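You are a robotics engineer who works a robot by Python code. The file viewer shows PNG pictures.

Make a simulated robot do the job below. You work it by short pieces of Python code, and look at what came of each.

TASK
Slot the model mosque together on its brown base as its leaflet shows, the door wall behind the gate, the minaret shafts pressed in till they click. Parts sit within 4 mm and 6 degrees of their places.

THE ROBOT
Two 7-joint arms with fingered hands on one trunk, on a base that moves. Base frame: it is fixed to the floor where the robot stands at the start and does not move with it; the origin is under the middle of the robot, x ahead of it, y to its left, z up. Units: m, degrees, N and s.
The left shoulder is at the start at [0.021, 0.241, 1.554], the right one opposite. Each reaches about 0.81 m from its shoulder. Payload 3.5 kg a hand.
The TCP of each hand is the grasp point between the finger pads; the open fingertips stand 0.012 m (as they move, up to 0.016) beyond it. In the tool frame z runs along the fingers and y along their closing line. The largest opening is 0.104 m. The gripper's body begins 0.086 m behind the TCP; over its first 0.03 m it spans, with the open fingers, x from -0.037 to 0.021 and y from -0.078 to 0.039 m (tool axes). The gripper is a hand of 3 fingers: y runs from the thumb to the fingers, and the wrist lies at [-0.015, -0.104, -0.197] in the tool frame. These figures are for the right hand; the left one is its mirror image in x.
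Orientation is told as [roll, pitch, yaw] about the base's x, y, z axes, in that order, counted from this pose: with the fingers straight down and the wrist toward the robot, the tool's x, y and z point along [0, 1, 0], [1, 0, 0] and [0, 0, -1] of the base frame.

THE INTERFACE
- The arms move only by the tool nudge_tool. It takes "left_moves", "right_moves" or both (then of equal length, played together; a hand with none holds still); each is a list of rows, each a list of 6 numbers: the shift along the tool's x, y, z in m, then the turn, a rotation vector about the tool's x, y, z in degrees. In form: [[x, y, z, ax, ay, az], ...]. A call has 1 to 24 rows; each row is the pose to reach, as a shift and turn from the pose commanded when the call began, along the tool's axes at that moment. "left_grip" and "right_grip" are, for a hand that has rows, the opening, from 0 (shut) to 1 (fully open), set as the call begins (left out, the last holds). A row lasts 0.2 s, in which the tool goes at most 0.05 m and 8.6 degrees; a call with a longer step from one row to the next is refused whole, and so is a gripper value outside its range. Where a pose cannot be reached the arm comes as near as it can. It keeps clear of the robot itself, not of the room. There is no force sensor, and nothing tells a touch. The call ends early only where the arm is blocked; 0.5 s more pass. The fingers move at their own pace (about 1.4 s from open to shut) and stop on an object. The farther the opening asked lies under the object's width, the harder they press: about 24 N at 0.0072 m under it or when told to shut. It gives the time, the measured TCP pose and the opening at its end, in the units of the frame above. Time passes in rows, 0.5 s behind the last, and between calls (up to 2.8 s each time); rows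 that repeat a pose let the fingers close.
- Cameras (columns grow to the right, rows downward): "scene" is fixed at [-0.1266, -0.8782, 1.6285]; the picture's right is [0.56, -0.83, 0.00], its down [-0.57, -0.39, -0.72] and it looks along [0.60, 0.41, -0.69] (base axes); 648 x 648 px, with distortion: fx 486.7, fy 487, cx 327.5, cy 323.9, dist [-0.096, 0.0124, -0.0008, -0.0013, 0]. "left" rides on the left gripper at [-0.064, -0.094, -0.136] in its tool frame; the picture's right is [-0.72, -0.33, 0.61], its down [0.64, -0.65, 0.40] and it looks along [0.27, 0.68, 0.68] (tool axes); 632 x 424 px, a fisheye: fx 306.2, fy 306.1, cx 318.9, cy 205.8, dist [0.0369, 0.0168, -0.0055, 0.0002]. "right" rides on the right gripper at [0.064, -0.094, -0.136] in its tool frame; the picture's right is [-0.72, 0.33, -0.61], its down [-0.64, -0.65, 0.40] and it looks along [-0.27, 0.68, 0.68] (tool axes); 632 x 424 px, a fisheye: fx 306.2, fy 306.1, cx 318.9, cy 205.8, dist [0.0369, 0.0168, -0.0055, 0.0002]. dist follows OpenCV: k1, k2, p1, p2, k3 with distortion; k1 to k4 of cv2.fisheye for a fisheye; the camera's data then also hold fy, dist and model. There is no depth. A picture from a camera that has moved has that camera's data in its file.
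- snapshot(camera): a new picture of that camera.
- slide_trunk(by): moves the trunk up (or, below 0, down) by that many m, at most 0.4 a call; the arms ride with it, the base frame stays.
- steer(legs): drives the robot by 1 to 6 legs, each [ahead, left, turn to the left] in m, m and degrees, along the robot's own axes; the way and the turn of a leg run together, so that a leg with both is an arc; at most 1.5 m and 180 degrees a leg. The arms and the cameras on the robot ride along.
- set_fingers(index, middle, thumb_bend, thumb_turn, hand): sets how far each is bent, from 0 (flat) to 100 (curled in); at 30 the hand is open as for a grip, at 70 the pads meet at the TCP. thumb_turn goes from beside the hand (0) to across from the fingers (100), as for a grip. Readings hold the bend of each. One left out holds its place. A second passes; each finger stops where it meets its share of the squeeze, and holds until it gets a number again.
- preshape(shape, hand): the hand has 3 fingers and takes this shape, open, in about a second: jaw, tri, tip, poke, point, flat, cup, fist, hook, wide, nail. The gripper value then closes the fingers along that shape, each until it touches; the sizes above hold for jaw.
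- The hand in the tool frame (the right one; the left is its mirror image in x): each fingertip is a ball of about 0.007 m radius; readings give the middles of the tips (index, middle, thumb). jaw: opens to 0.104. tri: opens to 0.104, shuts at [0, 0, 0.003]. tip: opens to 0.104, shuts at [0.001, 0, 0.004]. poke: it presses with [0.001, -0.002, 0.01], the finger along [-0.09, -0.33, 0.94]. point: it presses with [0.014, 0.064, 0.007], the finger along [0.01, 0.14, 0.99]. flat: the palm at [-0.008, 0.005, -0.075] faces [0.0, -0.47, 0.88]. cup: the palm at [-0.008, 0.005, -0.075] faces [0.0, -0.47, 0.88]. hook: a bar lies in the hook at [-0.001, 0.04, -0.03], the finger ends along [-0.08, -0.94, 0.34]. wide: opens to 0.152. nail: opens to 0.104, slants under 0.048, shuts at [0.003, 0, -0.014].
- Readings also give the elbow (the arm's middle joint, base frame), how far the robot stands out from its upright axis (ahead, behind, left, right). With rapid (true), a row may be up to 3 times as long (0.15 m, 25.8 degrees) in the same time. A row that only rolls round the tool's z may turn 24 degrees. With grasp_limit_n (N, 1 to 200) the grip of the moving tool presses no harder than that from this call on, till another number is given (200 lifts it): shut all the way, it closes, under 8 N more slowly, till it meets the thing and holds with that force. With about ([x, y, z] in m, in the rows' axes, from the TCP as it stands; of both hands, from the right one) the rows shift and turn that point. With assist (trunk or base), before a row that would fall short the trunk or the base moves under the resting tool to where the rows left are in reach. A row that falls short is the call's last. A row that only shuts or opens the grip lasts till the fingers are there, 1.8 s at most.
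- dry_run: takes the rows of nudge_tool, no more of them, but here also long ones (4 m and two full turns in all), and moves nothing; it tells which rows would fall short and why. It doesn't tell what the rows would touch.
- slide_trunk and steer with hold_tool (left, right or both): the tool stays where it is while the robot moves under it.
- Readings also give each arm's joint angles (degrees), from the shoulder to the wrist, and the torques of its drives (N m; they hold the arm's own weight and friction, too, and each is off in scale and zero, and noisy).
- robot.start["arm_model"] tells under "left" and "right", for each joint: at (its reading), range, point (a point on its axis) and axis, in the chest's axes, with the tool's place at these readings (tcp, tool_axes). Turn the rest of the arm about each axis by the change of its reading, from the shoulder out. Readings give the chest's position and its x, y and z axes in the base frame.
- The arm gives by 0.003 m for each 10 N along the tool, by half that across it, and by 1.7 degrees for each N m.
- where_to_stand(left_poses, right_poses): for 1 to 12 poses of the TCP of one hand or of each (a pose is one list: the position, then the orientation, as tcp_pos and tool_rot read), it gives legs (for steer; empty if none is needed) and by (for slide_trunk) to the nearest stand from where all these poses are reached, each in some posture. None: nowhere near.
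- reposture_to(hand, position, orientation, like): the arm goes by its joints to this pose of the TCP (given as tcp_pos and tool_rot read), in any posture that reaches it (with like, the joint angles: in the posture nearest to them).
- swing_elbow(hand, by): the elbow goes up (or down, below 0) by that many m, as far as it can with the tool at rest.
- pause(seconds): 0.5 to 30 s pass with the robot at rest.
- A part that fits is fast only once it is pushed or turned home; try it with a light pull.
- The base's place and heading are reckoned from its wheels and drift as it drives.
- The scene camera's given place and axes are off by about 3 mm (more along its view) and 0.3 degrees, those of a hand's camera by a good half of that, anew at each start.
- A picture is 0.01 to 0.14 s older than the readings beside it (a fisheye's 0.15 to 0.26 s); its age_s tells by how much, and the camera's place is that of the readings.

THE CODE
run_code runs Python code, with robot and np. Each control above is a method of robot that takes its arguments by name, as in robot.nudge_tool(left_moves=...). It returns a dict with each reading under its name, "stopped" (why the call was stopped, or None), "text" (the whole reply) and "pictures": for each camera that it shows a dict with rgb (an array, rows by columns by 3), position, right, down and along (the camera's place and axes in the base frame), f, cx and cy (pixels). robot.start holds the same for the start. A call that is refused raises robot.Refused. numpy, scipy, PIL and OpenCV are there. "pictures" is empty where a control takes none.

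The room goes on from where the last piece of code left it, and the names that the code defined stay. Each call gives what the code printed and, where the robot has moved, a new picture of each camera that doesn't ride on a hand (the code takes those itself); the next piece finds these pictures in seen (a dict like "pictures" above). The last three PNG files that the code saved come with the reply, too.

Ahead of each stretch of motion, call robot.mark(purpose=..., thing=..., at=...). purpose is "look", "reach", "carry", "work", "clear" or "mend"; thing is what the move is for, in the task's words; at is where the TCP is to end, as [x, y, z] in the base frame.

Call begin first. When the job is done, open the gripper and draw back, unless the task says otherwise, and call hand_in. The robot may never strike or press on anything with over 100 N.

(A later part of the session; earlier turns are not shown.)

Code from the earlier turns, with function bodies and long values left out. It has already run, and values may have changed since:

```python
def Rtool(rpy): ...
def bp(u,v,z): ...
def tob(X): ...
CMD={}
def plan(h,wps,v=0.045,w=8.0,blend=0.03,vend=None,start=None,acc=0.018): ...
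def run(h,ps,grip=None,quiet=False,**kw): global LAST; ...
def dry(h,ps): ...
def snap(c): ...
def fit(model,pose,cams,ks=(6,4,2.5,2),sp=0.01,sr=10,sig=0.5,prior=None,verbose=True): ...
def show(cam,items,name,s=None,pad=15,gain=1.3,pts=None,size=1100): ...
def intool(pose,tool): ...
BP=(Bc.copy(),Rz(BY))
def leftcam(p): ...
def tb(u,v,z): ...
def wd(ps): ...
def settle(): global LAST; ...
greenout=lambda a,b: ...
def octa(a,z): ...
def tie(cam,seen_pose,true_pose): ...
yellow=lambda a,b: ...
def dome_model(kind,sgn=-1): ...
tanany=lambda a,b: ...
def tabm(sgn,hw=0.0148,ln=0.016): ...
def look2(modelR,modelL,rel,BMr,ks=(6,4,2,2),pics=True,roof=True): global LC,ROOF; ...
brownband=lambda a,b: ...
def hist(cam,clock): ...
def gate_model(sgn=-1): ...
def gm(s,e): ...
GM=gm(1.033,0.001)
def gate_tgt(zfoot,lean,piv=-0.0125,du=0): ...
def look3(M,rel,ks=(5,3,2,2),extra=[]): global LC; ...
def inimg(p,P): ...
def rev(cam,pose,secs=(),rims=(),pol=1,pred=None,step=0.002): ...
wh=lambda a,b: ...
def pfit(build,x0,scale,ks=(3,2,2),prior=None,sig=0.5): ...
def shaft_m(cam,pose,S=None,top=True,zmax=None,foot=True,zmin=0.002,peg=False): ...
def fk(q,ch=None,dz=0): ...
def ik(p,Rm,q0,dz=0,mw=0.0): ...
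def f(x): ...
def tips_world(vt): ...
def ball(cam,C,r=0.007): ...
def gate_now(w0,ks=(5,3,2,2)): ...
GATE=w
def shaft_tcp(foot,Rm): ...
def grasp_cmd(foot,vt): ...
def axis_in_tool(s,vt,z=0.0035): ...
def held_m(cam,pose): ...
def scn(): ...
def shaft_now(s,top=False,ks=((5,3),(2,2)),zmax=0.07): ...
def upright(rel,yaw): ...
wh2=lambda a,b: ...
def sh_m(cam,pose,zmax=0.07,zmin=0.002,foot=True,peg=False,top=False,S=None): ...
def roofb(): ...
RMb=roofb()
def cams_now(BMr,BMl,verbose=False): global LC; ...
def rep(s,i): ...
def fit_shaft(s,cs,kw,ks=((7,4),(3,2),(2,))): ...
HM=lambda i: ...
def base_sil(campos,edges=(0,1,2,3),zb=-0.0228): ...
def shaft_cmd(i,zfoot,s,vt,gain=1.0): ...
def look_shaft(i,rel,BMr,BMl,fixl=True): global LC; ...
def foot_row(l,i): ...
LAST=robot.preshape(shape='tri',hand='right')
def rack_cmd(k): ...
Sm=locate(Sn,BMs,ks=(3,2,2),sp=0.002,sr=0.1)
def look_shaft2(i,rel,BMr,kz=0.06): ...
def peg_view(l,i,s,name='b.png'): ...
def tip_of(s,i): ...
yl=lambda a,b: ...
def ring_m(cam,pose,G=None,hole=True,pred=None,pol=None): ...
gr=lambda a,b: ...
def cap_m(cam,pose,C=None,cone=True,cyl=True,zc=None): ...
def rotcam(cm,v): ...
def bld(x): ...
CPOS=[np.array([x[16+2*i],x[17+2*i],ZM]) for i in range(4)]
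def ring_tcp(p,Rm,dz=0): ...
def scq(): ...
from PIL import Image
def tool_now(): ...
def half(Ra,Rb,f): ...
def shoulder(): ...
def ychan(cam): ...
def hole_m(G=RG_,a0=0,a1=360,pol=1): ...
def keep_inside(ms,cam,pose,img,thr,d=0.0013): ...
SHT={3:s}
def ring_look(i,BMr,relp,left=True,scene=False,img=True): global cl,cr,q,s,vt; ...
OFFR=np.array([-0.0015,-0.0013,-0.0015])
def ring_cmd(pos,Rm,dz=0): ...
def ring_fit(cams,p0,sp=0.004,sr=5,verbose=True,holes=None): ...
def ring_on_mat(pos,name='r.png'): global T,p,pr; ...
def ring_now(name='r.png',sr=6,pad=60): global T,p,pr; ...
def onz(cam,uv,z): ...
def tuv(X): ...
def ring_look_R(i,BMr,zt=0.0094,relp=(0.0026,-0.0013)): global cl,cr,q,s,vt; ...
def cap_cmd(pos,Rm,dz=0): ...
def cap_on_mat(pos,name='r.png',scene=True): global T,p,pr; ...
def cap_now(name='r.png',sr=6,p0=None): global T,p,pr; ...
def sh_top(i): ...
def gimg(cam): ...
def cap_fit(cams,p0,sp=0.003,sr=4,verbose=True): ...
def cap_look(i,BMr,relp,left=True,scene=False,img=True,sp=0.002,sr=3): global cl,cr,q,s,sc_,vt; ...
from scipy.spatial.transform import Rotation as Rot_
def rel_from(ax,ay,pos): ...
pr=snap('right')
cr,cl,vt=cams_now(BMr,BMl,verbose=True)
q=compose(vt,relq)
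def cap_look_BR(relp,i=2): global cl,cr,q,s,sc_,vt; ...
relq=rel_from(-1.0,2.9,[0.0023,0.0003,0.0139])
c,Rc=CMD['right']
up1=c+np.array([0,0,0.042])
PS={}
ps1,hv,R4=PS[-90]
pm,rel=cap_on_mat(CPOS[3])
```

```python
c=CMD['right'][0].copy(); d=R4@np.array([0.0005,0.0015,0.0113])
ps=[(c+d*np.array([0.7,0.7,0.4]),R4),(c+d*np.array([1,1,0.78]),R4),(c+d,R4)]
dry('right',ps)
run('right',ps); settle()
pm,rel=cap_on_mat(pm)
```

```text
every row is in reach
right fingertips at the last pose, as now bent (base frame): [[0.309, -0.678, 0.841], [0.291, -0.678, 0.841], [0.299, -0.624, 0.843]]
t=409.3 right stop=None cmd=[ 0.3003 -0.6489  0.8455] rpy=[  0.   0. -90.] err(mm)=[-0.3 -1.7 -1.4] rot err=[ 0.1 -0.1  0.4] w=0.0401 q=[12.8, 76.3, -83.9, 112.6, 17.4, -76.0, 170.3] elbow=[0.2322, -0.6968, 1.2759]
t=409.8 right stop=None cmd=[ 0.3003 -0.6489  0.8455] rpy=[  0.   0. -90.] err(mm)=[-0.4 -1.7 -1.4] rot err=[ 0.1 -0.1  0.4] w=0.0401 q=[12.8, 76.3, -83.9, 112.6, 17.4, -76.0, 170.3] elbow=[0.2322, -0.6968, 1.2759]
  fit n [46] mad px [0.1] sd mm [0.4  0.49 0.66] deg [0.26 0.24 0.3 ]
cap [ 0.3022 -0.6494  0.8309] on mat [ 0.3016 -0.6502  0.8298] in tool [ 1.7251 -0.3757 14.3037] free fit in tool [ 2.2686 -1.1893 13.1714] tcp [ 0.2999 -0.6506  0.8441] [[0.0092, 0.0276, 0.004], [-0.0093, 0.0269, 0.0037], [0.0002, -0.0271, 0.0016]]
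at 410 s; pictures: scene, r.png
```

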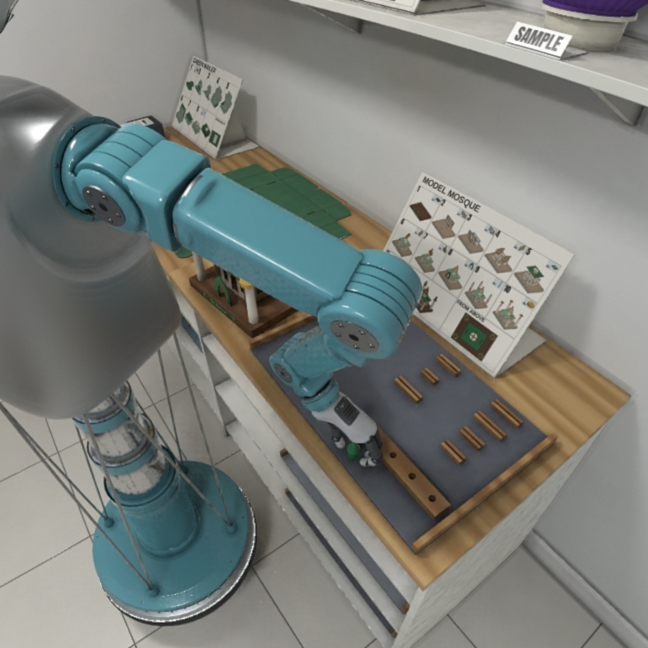

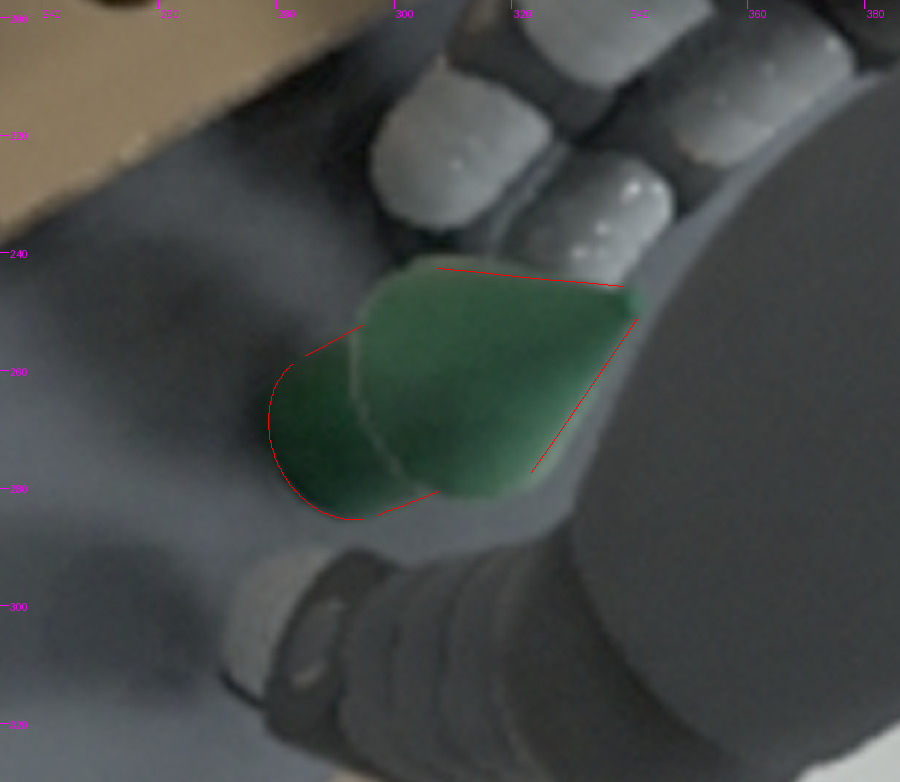

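```python
c=CMD['right'][0].copy()
run('right',[CMD['right']],grip=0.095,grasp_limit_n=6); print(LAST['right_fingertips'])
robot.mark(purpose='carry',thing='minaret cap',at=[float(x) for x in np.round(bp(-0.074,-0.11,0.132),4)])
run('right',[(c+np.array([0,0,0.001]),R4),(c+np.array([0,0,0.004]),R4),(c+np.array([0,0,0.011]),R4)]); 
rel=cap_now()
```

```text
t=411.3 right stop=None cmd=[ 0.3003 -0.6489  0.8455] rpy=[  0.   0. -90.] err(mm)=[-0.3 -1.8 -1.3] rot err=[ 0.1 -0.2  0.4] w=0.0142 q=[12.8, 76.3, -83.9, 112.6, 17.4, -76.0, 170.3] elbow=[0.2322, -0.6968, 1.2759]
[[0.0076, 0.0127, 0.0039], [-0.0093, 0.0124, 0.0027], [0.0002, -0.0143, 0.0031]]
t=412.4 right stop=None cmd=[ 0.3003 -0.6489  0.8565] rpy=[  0.   0. -90.] err(mm)=[-0.  -1.2  0.5] rot err=[ 0.1 -0.2  0.4] w=0.014 q=[12.8, 78.2, -83.6, 115.3, 17.7, -76.9, 170.3] elbow=[0.2291, -0.6996, 1.2801]
  fit n [43] mad px [0.25] sd mm [0.4  0.69 1.13] deg [0.98 0.65 5.99]
cap [ 0.3036 -0.6478  0.8466] in tool [ 3.2581 -2.2794 10.4088] axis in tool [2.3 1.4] world tilt [ 2.1 -1.5] [[0.009, 0.0129, 0.0036], [-0.0093, 0.0124, 0.0027], [0.0002, -0.0143, 0.0031]] 0.014
at 412 s; pictures: scene, r.png
```

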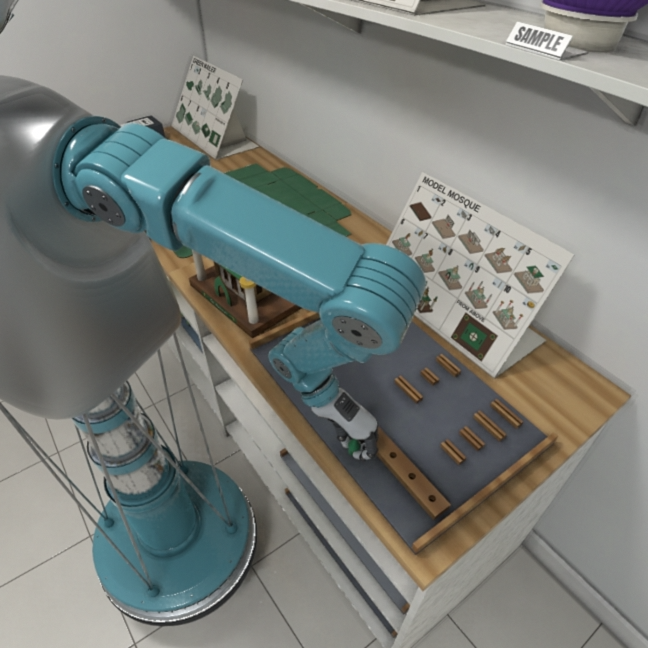

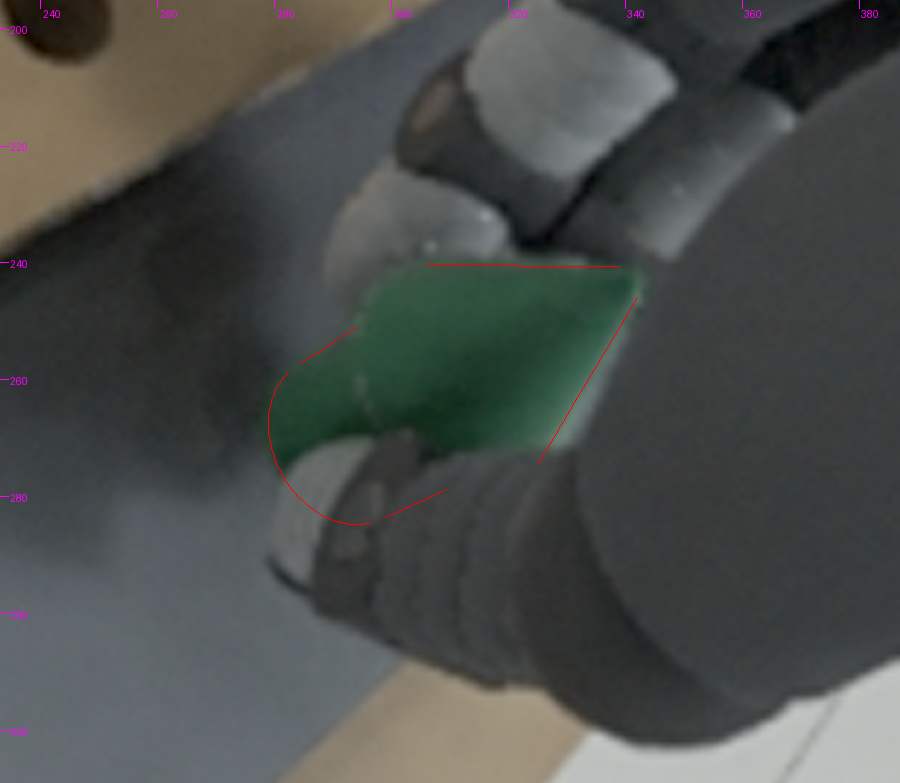

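```python
relq=rel_from(0.3,3.0,[0.0023,0.0,0.0135])
TO=np.array([-0.0024,-0.0028,-0.0006])
Rh=upright(relq,-15)
hov=sh_top(1)+np.array([0,0,0.026])-Rh@relq[0]-TO
c=CMD['right'][0].copy()
wps=[(c+np.array([0.002,0.004,0.04]),Rtool([0,0,-88]),0.03),(tb(0.585,-0.36,0.925),Rtool([0,0,-50])),(bp(-0.062,-0.21,0.13),Rtool([0,0,-18])),(bp(-0.067,-0.15,0.161),Rh),(hov+np.array([0,0,0.011]),Rh),(hov,Rh,0.008)]
ps=plan('right',wps,v=0.042)
print(len(ps),wd(ps)); 
for a in ps: print(tob(a[0])[0].round(3), end=' ')
assert wd(ps).min()>=0.26
dry('right',ps)
```

```text
15 [0.34 0.32 0.31 0.31 0.31 0.3  0.29 0.28 0.28 0.27 0.27 0.27 0.28 0.3  0.3 ]
[-0.153 -0.511  0.028] [-0.144 -0.497  0.054] [-0.125 -0.472  0.06 ] [-0.107 -0.447  0.066] [-0.088 -0.423  0.072] [-0.071 -0.394  0.079] [-0.064 -0.361  0.088] [-0.063 -0.321  0.099] [-0.063 -0.281  0.11 ] [-0.062 -0.241  0.121] [-0.063 -0.203  0.135] [-0.066 -0.166  0.153] [-0.07  -0.13   0.161] [-0.073 -0.111  0.158] [-0.073 -0.111  0.15 ] every row is in reach
right fingertips at the last pose, as now bent (base frame): [[0.479, -0.269, 0.99], [0.474, -0.286, 0.991], [0.451, -0.271, 0.99]]
at 412 s; pictures: scene
```

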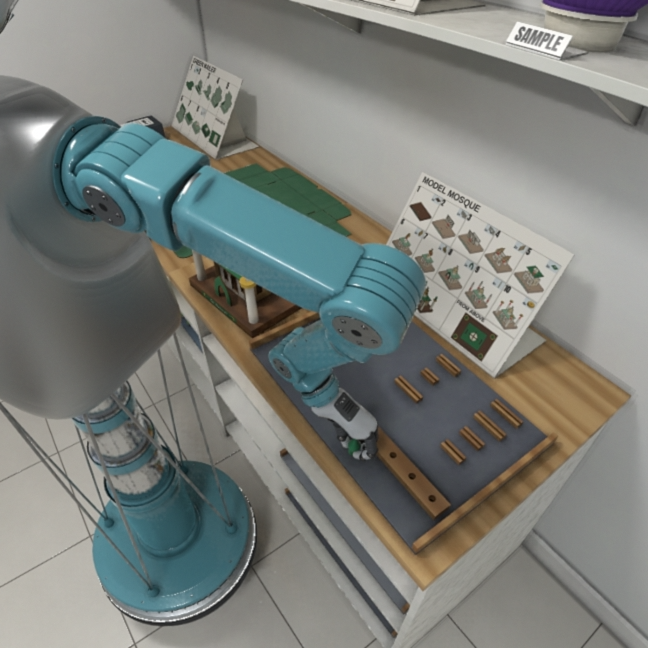

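```python
run('right',ps); settle()
pr=snap('right')
BMr=base_sil(pr['position'],(0,3))+RMb
d=cap_look(1,BMr,relq,scene=True,sp=0.0015,sr=2.5)
```

```text
t=415.9 right stop=None cmd=[ 0.4661 -0.2735  0.995 ] rpy=[  0.3  -3.  -15. ] err(mm)=[-2.3 -1.  -2.1] rot err=[-0.2 -0.   0.2] w=0.0116 q=[41.7, 34.8, -82.4, 129.3, 4.6, -109.3, 101.9] elbow=[0.3604, -0.5379, 1.1661]
t=416.4 right stop=None cmd=[ 0.4661 -0.2735  0.995 ] rpy=[  0.3  -3.  -15. ] err(mm)=[-2.4 -1.2 -2.1] rot err=[-0.2 -0.   0.2] w=0.0107 q=[41.7, 34.8, -82.4, 129.4, 4.6, -109.3, 101.9] elbow=[0.3615, -0.5421, 1.1681]
tool err [-3.14 -3.05 -2.24] [ 0.16 -0.14  0.37]
  fit n [49, 73, 50] mad px [0.33, 0.36, 1.05] sd mm [0.17 0.15 0.14] deg [0.38 0.39 2.5 ]
  fit n [107, 65, 118] mad px [0.15, 0.38, 0.12] sd mm [0.11 0.12 0.23] deg [0.15 0.13 0.7 ]
shaft [ -74.6166 -110.3765    1.2132] [ 0.2 -0.7] | cap-ringtop [-0.5  0.  13.3] tilt [ 0.7 -3. ] in tool [ 2.6 -0.2 15.4] [-2.3  4.5] tau [7.54, 1.13, 3.63, 4.23]
at 416 s; pictures: scene, t.png, r.png
```

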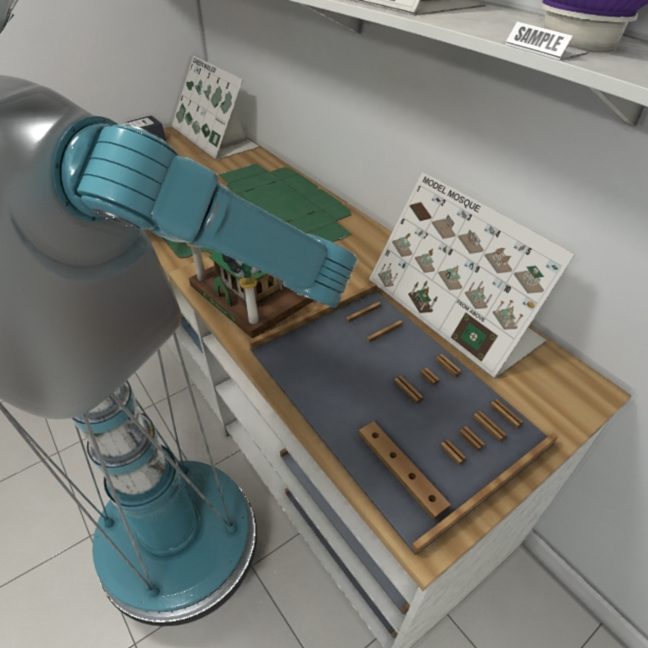

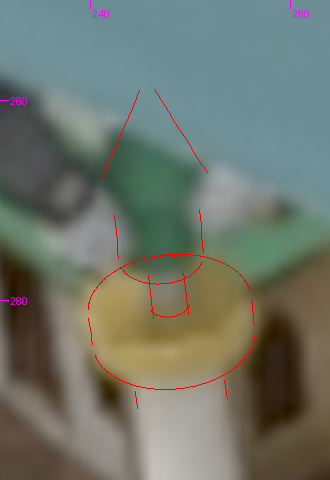

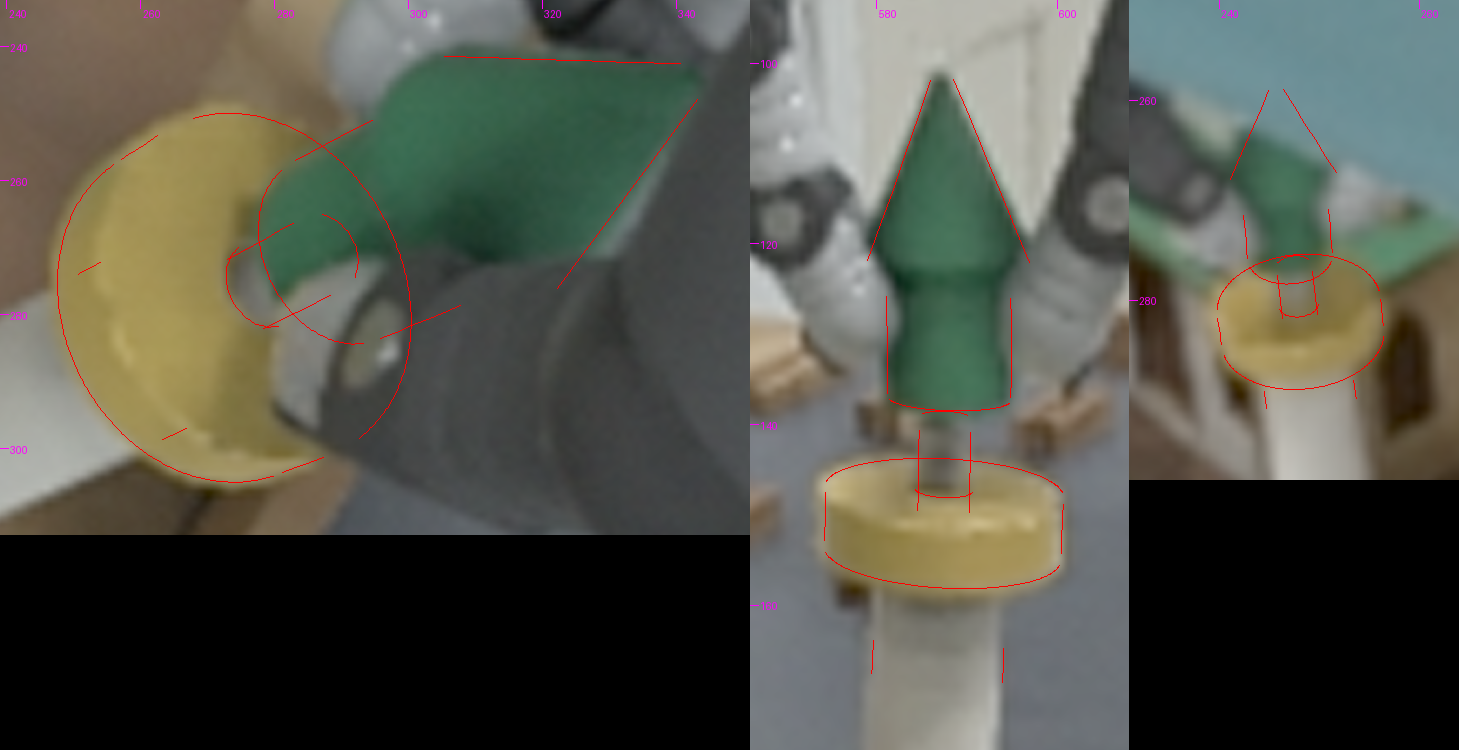

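```python
relq=rel_from(-1.0,3.7,[0.0025,-0.0001,0.0145])
c,Rc=CMD['right']
run('right',[(c+np.array([0.0008,-0.0001,-z]),Rc) for z in (0.001,0.004,0.0065)]); settle()
d=cap_look(1,BMr,relq,scene=True,sp=0.0015,sr=2.5)
```

```text
t=417.5 right stop=None cmd=[ 0.4669 -0.2736  0.9885] rpy=[  0.3  -3.  -15. ] err(mm)=[-0.8 -0.3 -2.8] rot err=[-0.2 -0.   0.1] w=0.0113 q=[41.2, 34.8, -82.7, 128.2, 4.1, -108.2, 102.0] elbow=[0.3586, -0.539, 1.1681]
t=418.0 right stop=None cmd=[ 0.4669 -0.2736  0.9885] rpy=[  0.3  -3.  -15. ] err(mm)=[-0.8 -0.4 -2.7] rot err=[-0.2 -0.   0.1] w=0.0115 q=[41.3, 34.8, -82.7, 128.3, 4.1, -108.2, 102.0] elbow=[0.3586, -0.539, 1.1681]
tool err [-2.81 -2.69 -2.02] [ 0.17 -0.23  0.35]
  fit n [52, 73, 53] mad px [0.32, 0.42, 0.97] sd mm [0.17 0.15 0.15] deg [0.38 0.4  2.5 ]
  fit n [107, 62, 118] mad px [0.17, 0.4, 0.14] sd mm [0.11 0.12 0.25] deg [0.15 0.14 0.7 ]
shaft [ -74.5606 -110.2935    1.1789] [ 0.1 -0.7] | cap-ringtop [0.7 0.5 7.4] tilt [ 0.9 -3. ] in tool [ 2.8 -0.3 15. ] [-2.1  4.8] tau [8.0, 1.14, 3.98, 4.42]
at 418 s; pictures: scene, t.png, r.png
```

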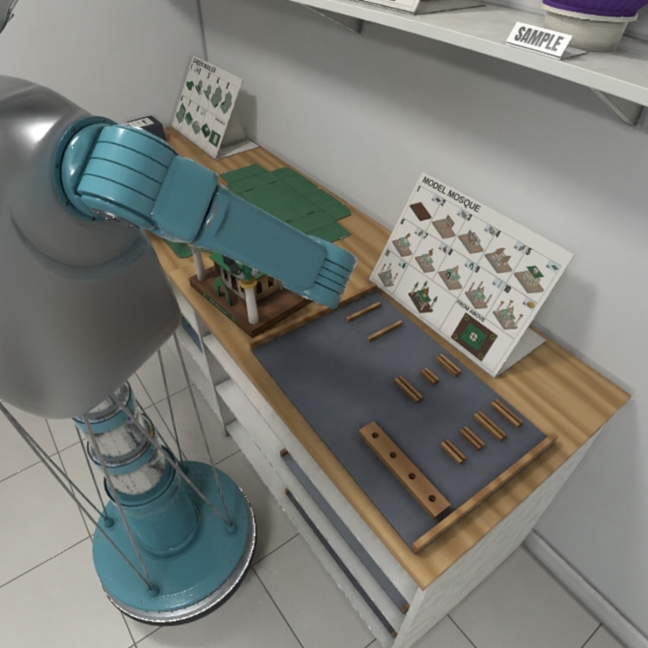

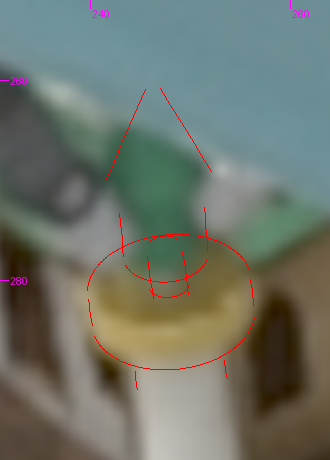

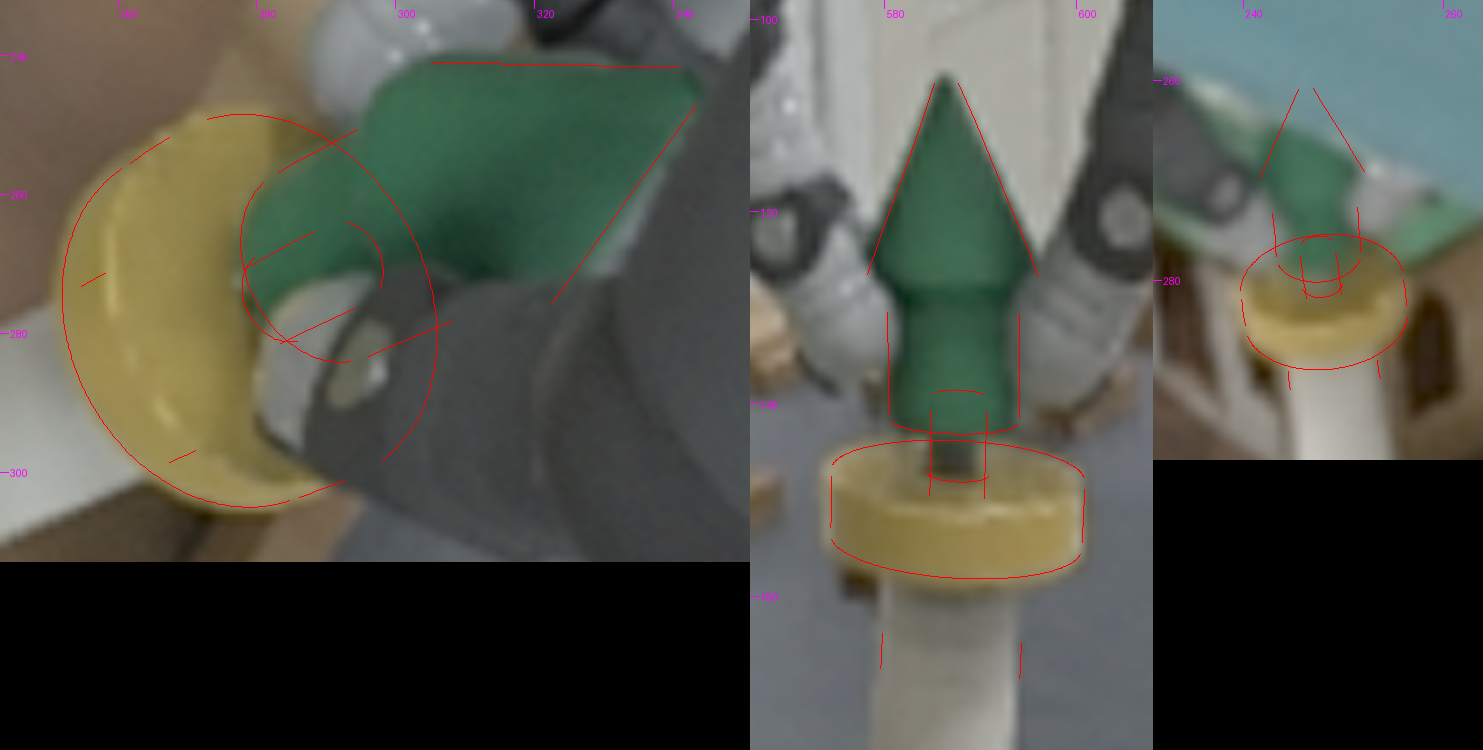

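```python
c,Rc=CMD['right']
run('right',[(c+np.array([-0.0002,-0.0002,-z]),Rc) for z in (0.003,0.0055,0.0072)]); settle()
d=cap_look(1,BMr,relq,scene=True,sp=0.0015,sr=2.5)
```

```text
t=419.1 right stop=None cmd=[ 0.4667 -0.2738  0.9813] rpy=[  0.3  -3.  -15. ] err(mm)=[ 0.1 -0.4 -1.5] rot err=[-0.2 -0.   0.1] w=0.0115 q=[40.7, 34.8, -83.1, 127.2, 3.4, -107.0, 102.2] elbow=[0.3582, -0.5387, 1.1653]
t=419.6 right stop=None cmd=[ 0.4667 -0.2738  0.9813] rpy=[  0.3  -3.  -15. ] err(mm)=[ 0.  -0.4 -1.6] rot err=[-0.2 -0.   0.1] w=0.0109 q=[40.7, 34.8, -83.1, 127.2, 3.3, -107.0, 102.2] elbow=[0.3582, -0.5387, 1.1653]
tool err [-1.97 -2.48 -1.44] [0.11 0.   0.38]
  fit n [48, 73, 48] mad px [0.22, 0.38, 0.92] sd mm [0.16 0.14 0.15] deg [0.35 0.35 2.5 ]
  fit n [109, 63, 118] mad px [0.14, 0.42, 0.14] sd mm [0.11 0.12 0.23] deg [0.15 0.14 0.7 ]
shaft [ -74.7626 -110.48      1.2162] [ 0.3 -0.7] | cap-ringtop [0.9 0.1 0.7] tilt [ 1.  -1.9] in tool [ 2.2 -0.2 15.1] [-1.2  4.4] tau [7.3, 0.54, 3.88, 4.29]
at 420 s; pictures: scene, t.png, r.png
```

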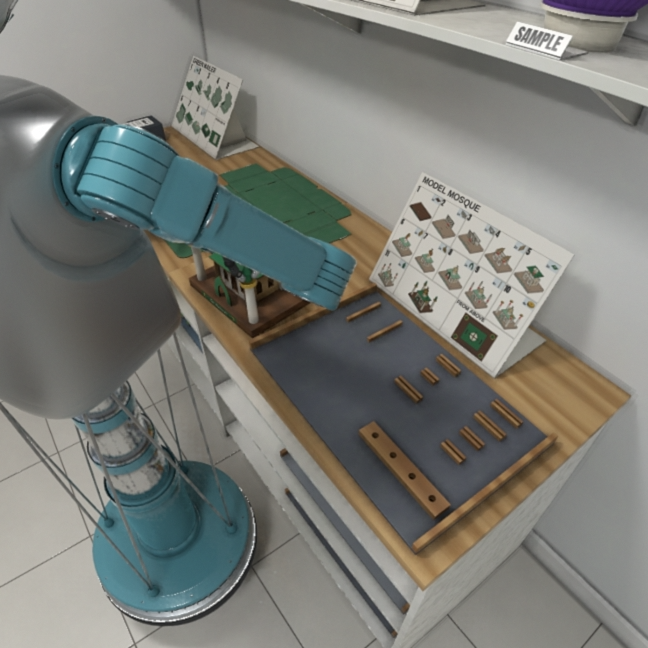

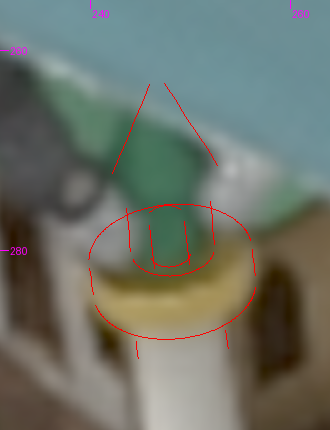

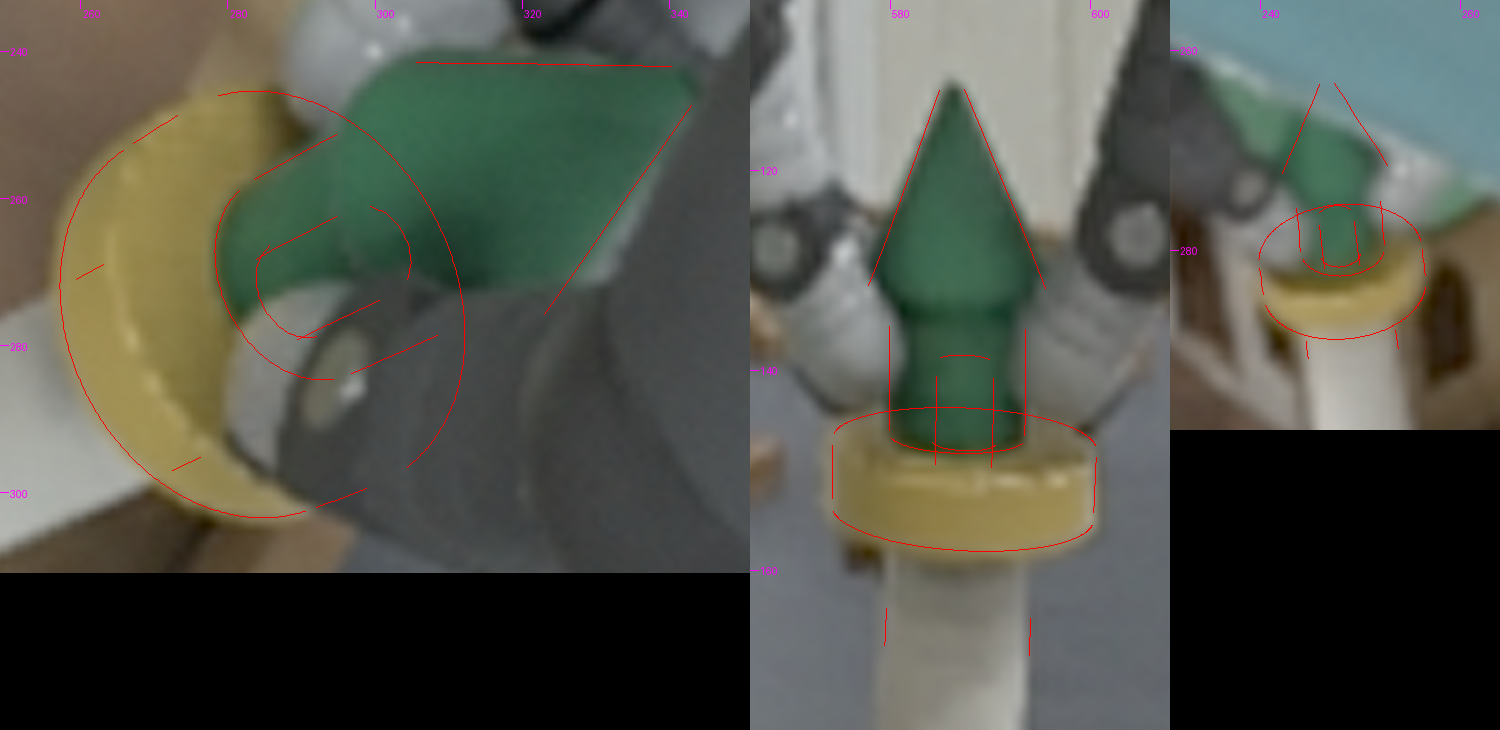

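```python
c,Rc=CMD['right']
FIN=tb(0.66,-0.36,1.02)
robot.mark(purpose='clear',thing='minaret cap',at=[float(x) for x in np.round(FIN,4)])
run('right',[CMD['right']],grip=0.45,grasp_limit_n=6)
print(LAST['right_fingertips'])
d=cap_look(1,BMr,intool(q,vt),scene=True,sp=0.0015,sr=2.5)
Image.fromarray(cr['rgb']).resize((1264,848),Image.LANCZOS).save('l.png')
up1=c+np.array([0,0,0.045])
ps1=plan('right',[(up1,Rc,0.022),(bp(-0.06,-0.165,0.183),Rtool([0,0,-15])),(tb(0.635,-0.24,1.022),Rtool([0,0,-15]))],blend=0.02)
print(len(ps1),wd(ps1)); dry('right',ps1)
for a in ps1: print(tob(a[0])[0].round(3), end=' ')
```

```text
t=421.1 right stop=None cmd=[ 0.4667 -0.2738  0.9813] rpy=[  0.3  -3.  -15. ] err(mm)=[ 0.1 -0.4 -1.7] rot err=[-0.2 -0.   0.1] w=0.0455 q=[40.7, 34.8, -83.1, 127.2, 3.3, -107.0, 102.2] elbow=[0.3582, -0.5387, 1.1653]
[[0.0093, 0.0303, 0.0045], [-0.0093, 0.0304, 0.004], [-0.0005, -0.0302, 0.0031]]
tool err [-1.85 -2.48 -1.56] [ 0.13 -0.05  0.4 ]
  fit n [69, 72, 45] mad px [0.29, 0.33, 0.45] sd mm [0.12 0.13 0.15] deg [0.35 0.32 2.5 ]
  fit n [109, 64, 119] mad px [0.16, 0.44, 0.13] sd mm [0.11 0.12 0.23] deg [0.15 0.13 0.7 ]
shaft [ -74.752  -110.4508    1.2221] [ 0.3 -0.7] | cap-ringtop [0.5 0.3 1.1] tilt [ 1.4 -2. ] in tool [ 2.3 -0.9 14.5] [-1.2  4.9] tau [7.45, 1.2, 3.54, 4.25]
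8 [0.3  0.29 0.27 0.26 0.26 0.27 0.27 0.28]
every row is in reach
right fingertips at the last pose, as now bent (base frame): [[0.535, -0.454, 1.017], [0.53, -0.472, 1.017], [0.473, -0.447, 1.018]]
[-0.072 -0.111  0.15 ] [-0.072 -0.112  0.171] [-0.066 -0.14   0.182] [-0.053 -0.177  0.182] [-0.034 -0.212  0.18 ] [-0.015 -0.245  0.179] [-0.002 -0.268  0.177] [ 0.004 -0.279  0.177]
at 421 s; pictures: scene, t.png, r.png, l.png
```

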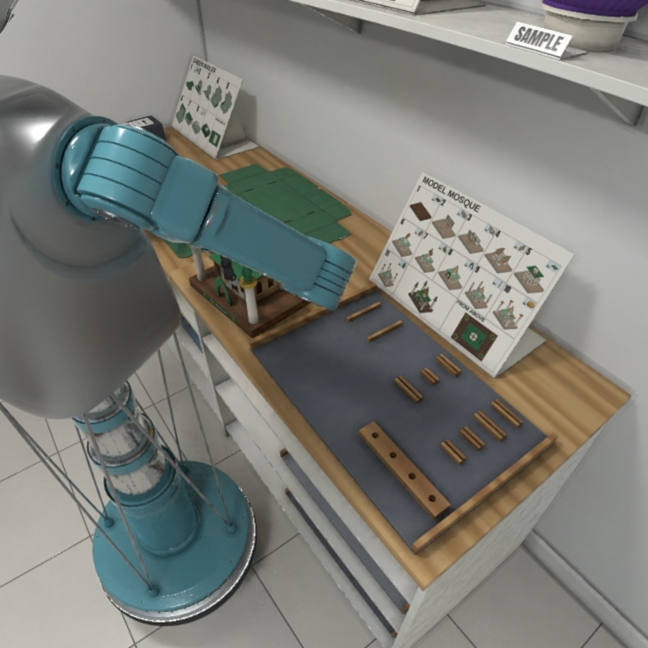

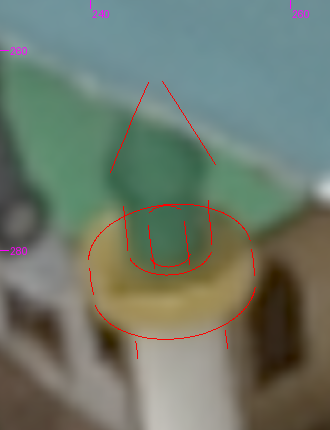

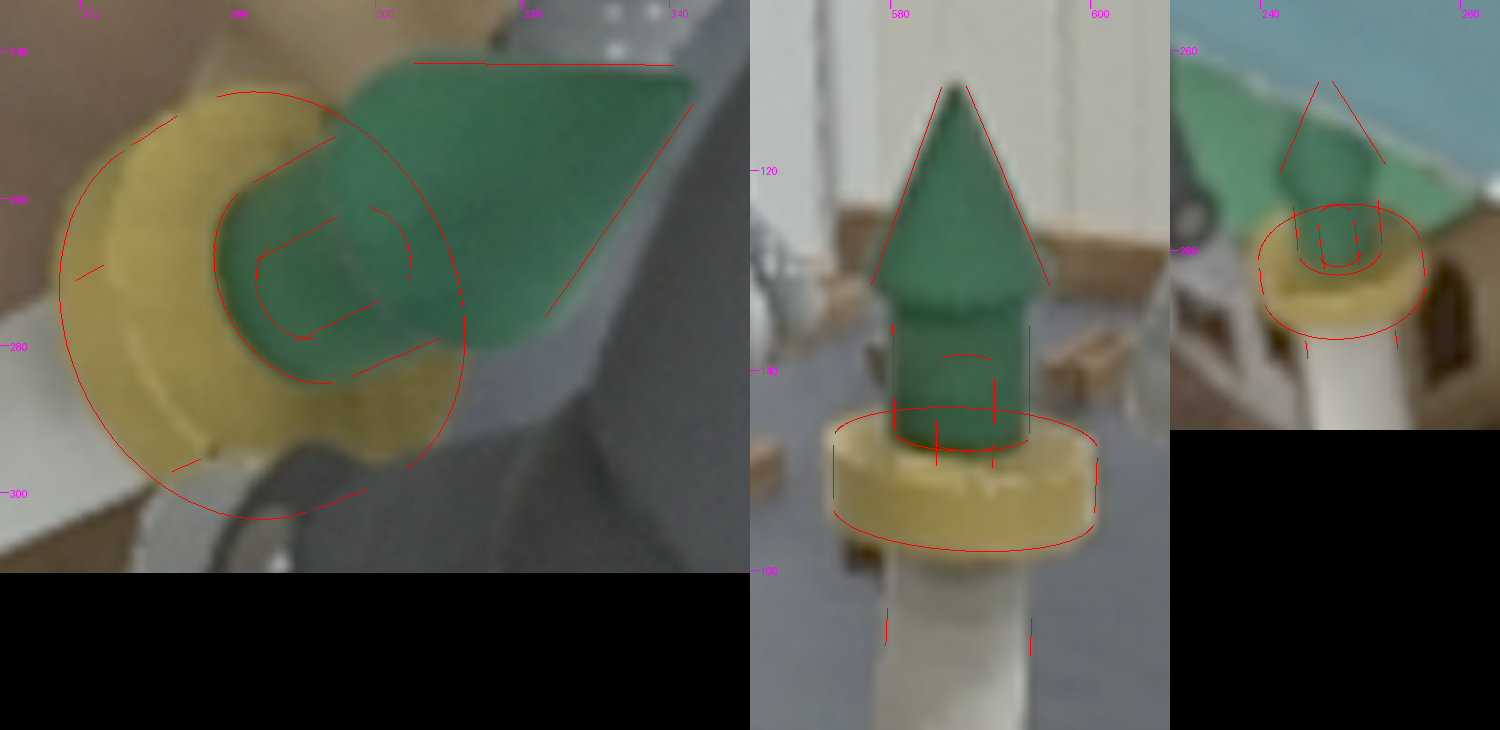

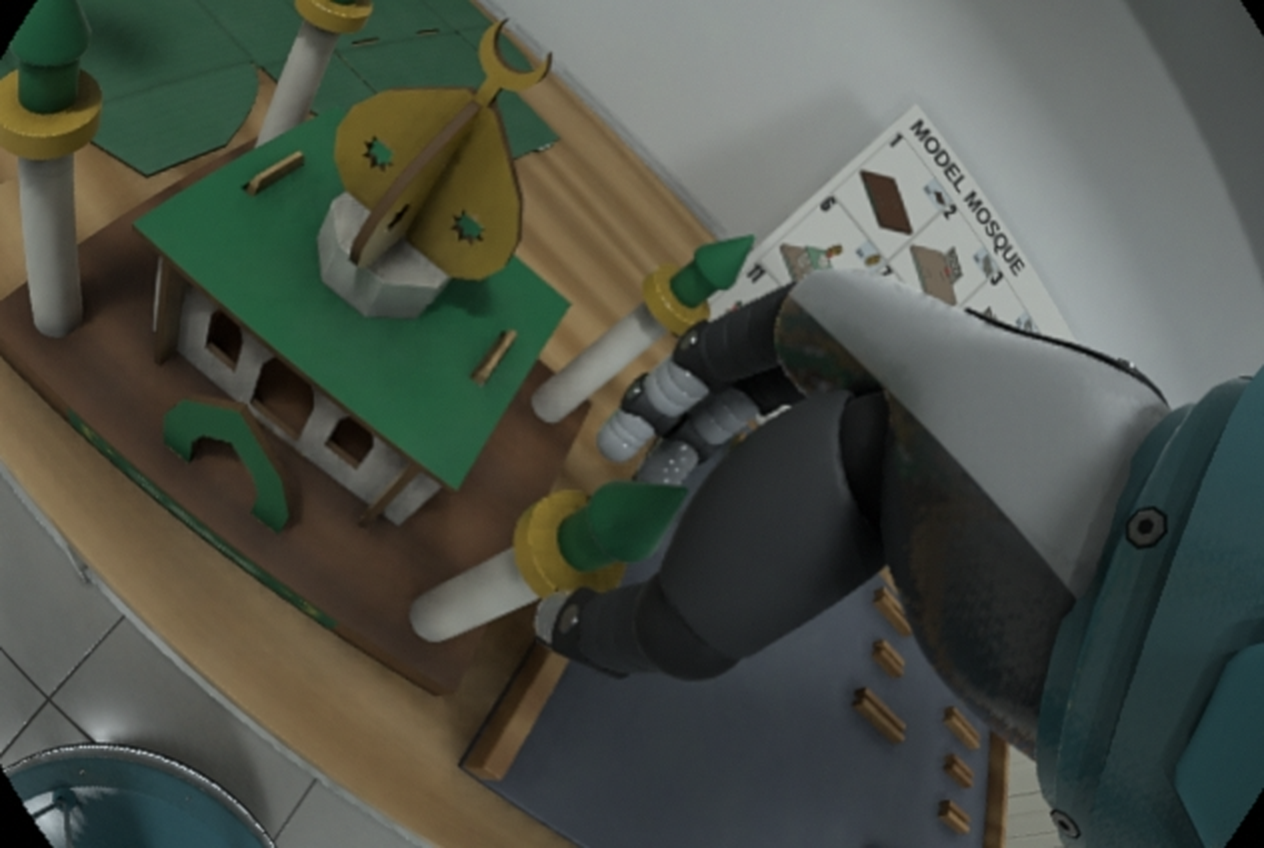

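```python
FIN=tb(0.65,-0.28,1.012)
ps1=plan('right',[(up1,Rc,0.022),(bp(-0.06,-0.17,0.183),Rtool([0,0,-15])),(FIN,Rtool([0,0,-18]))],blend=0.02)
print(wd(ps1))
assert wd(ps1).min()>=0.255
robot.mark(purpose='clear',thing='minaret cap',at=[float(x) for x in np.round(FIN,4)])
run('right',ps1,grip=1.0,grasp_limit_n=200); settle()
pr=snap('right'); pl=snap('left')
Image.fromarray(pr['rgb']).resize((1264,848),Image.LANCZOS).save('r.png')
Image.fromarray(pl['rgb'][80:380,330:632]).resize((1208,1200),Image.LANCZOS).save('l.png')
Tl=(np.array(LAST['left_tcp_pos']),Rtool(LAST['left_tool_rot']))
print([tob(Tl[0]+Tl[1]@np.array(t))[0].round(3) for t in LAST['left_fingertips']], LAST['left_width'],LAST['right_width'])
```

```text
[0.3  0.29 0.27 0.26 0.26 0.26 0.27 0.28 0.29]
t=423.4 right stop=None cmd=[ 0.5039 -0.497   1.012 ] rpy=[  0.   0. -18.] err(mm)=[-0.7 -2.4 -0.2] rot err=[-0.1  0.1  0.2] w=0.0968 q=[37.5, 81.1, -70.7, 132.4, 20.5, -69.2, 94.9] elbow=[0.261, -0.6985, 1.3158]
t=423.9 right stop=None cmd=[ 0.5039 -0.497   1.012 ] rpy=[  0.   0. -18.] err(mm)=[-0.8 -2.1 -0.2] rot err=[-0.1  0.   0.2] w=0.0968 q=[37.5, 81.1, -70.7, 132.4, 20.4, -69.4, 95.0] elbow=[0.261, -0.6985, 1.3158]
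[array([0.005, 0.239, 0.174]), array([0.012, 0.251, 0.164]), array([-0.096,  0.269,  0.122])] 0.1035 0.0968
at 424 s; pictures: scene, r.png, l.png
```

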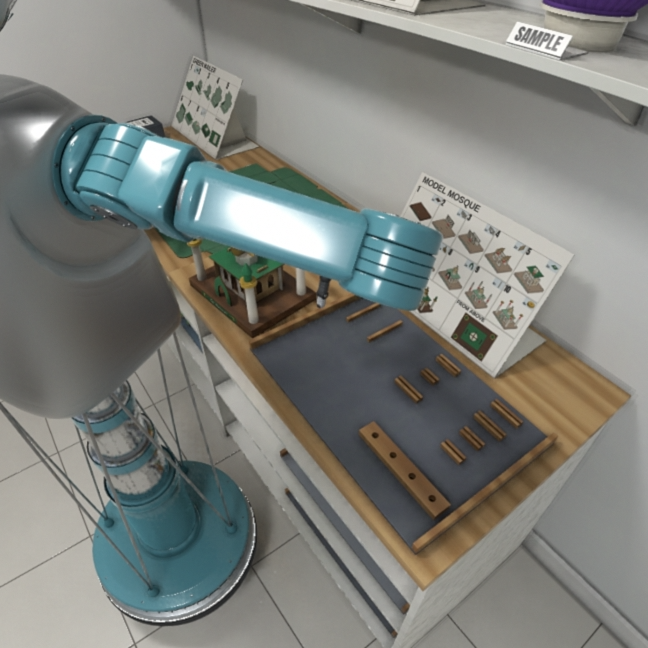

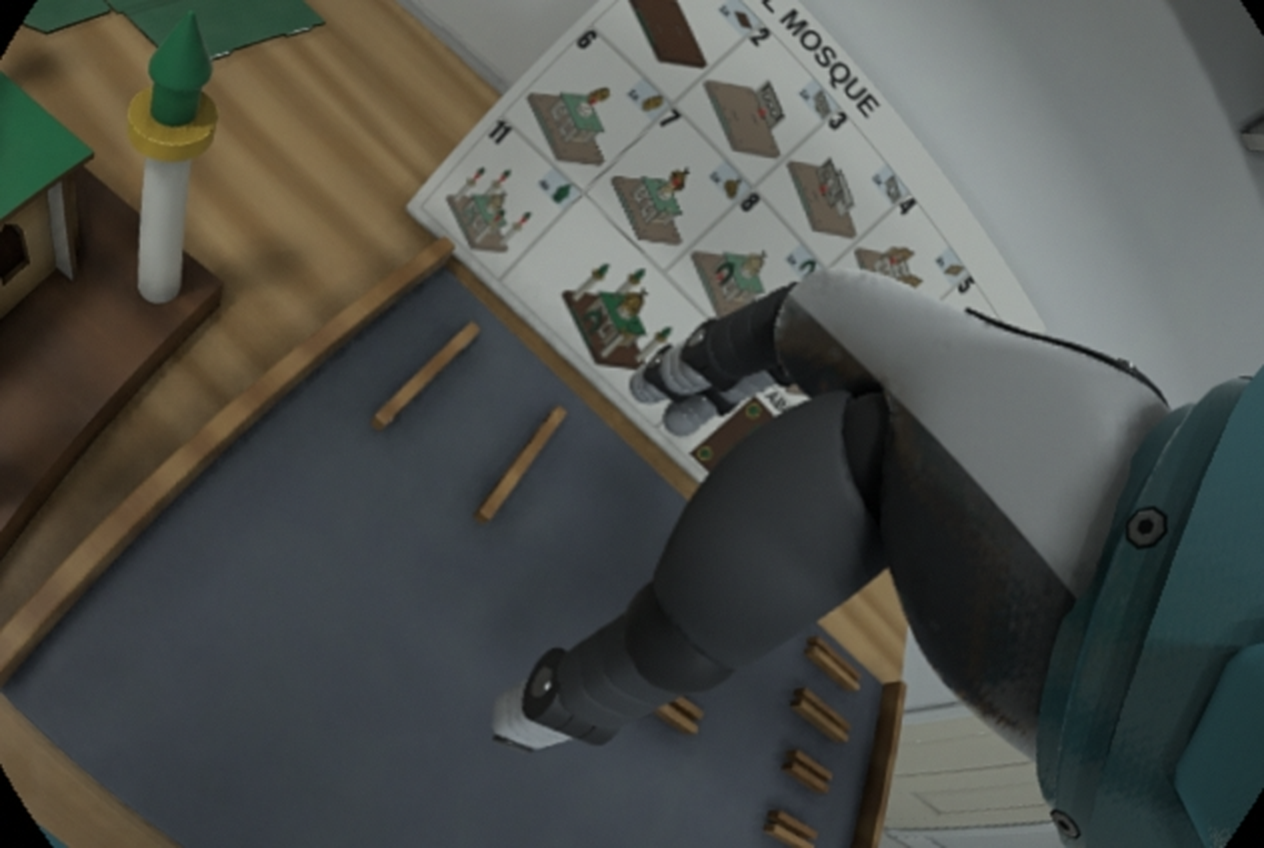

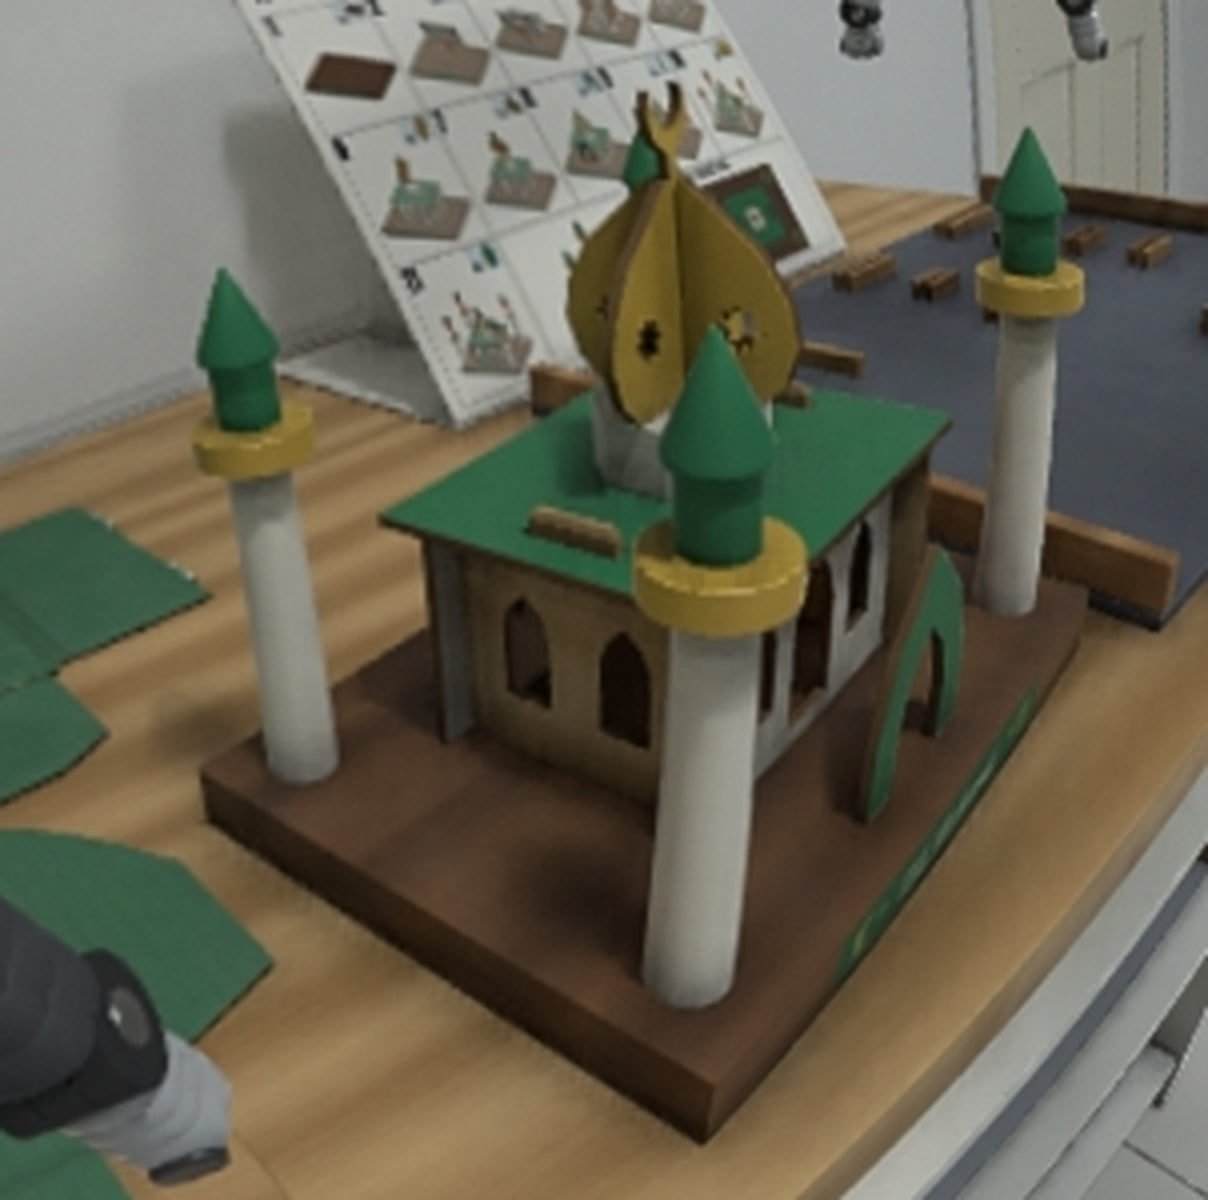

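```python
cl=leftcam(pl)
sc_=dict(Sm); sc_['rgb']=snap('scene')['rgb']; sc_.pop('_f',None)
try:
    g=GATE
    for it in range(2): g=fit(GM,g,[cl,sc_],ks=(3,2),sp=0.002,sr=2,prior=GATE,verbose=it==1)
    print('gate',tob(g[0])*1000,'moved mm',(g[0]-GATE[0])*1000,'turned',np.degrees(Rot_.from_matrix(g[1]@GATE[1].T).as_rotvec()))
    show(cl,[(GM,g),(RMb,BP)],'l.png',pad=25)
except Exception as e:
    import traceback; traceback.print_exc()
for i in (0,1,3):
    s=SHT[i]; p0=(s[0]+s[1][:,2]*0.1193,np.eye(3))
    qq=cap_fit([cl],p0,sp=0.001,sr=3,verbose=False)
    print(i,'cap',(tob(qq[0])[0]*1000).round(1),np.degrees(qq[1][:2,2]).round(1))
Image.fromarray(sc_['rgb'][220:350,170:340]).resize((1190,910),Image.LANCZOS).save('s.png')
```

```text
fit n [166, 162] mad px [0.14, 0.23] sd mm [0.1  0.32 0.18] deg [0.57 0.16 0.14]
gate [[-82.0776  -0.7726   1.6786]] moved mm [-0.0302 -0.3714  1.8427] turned [-0.3038 -0.8527  0.1994]
0 cap [-74.4 110.8 120.9] [-0.2  0.3]
1 cap [ -73.  -110.9  120.4] [0.1 2.9]
3 cap [ 73.8 109.5 120.6] [-1.3  1.8]
at 426 s; pictures: l.png, s.png
```

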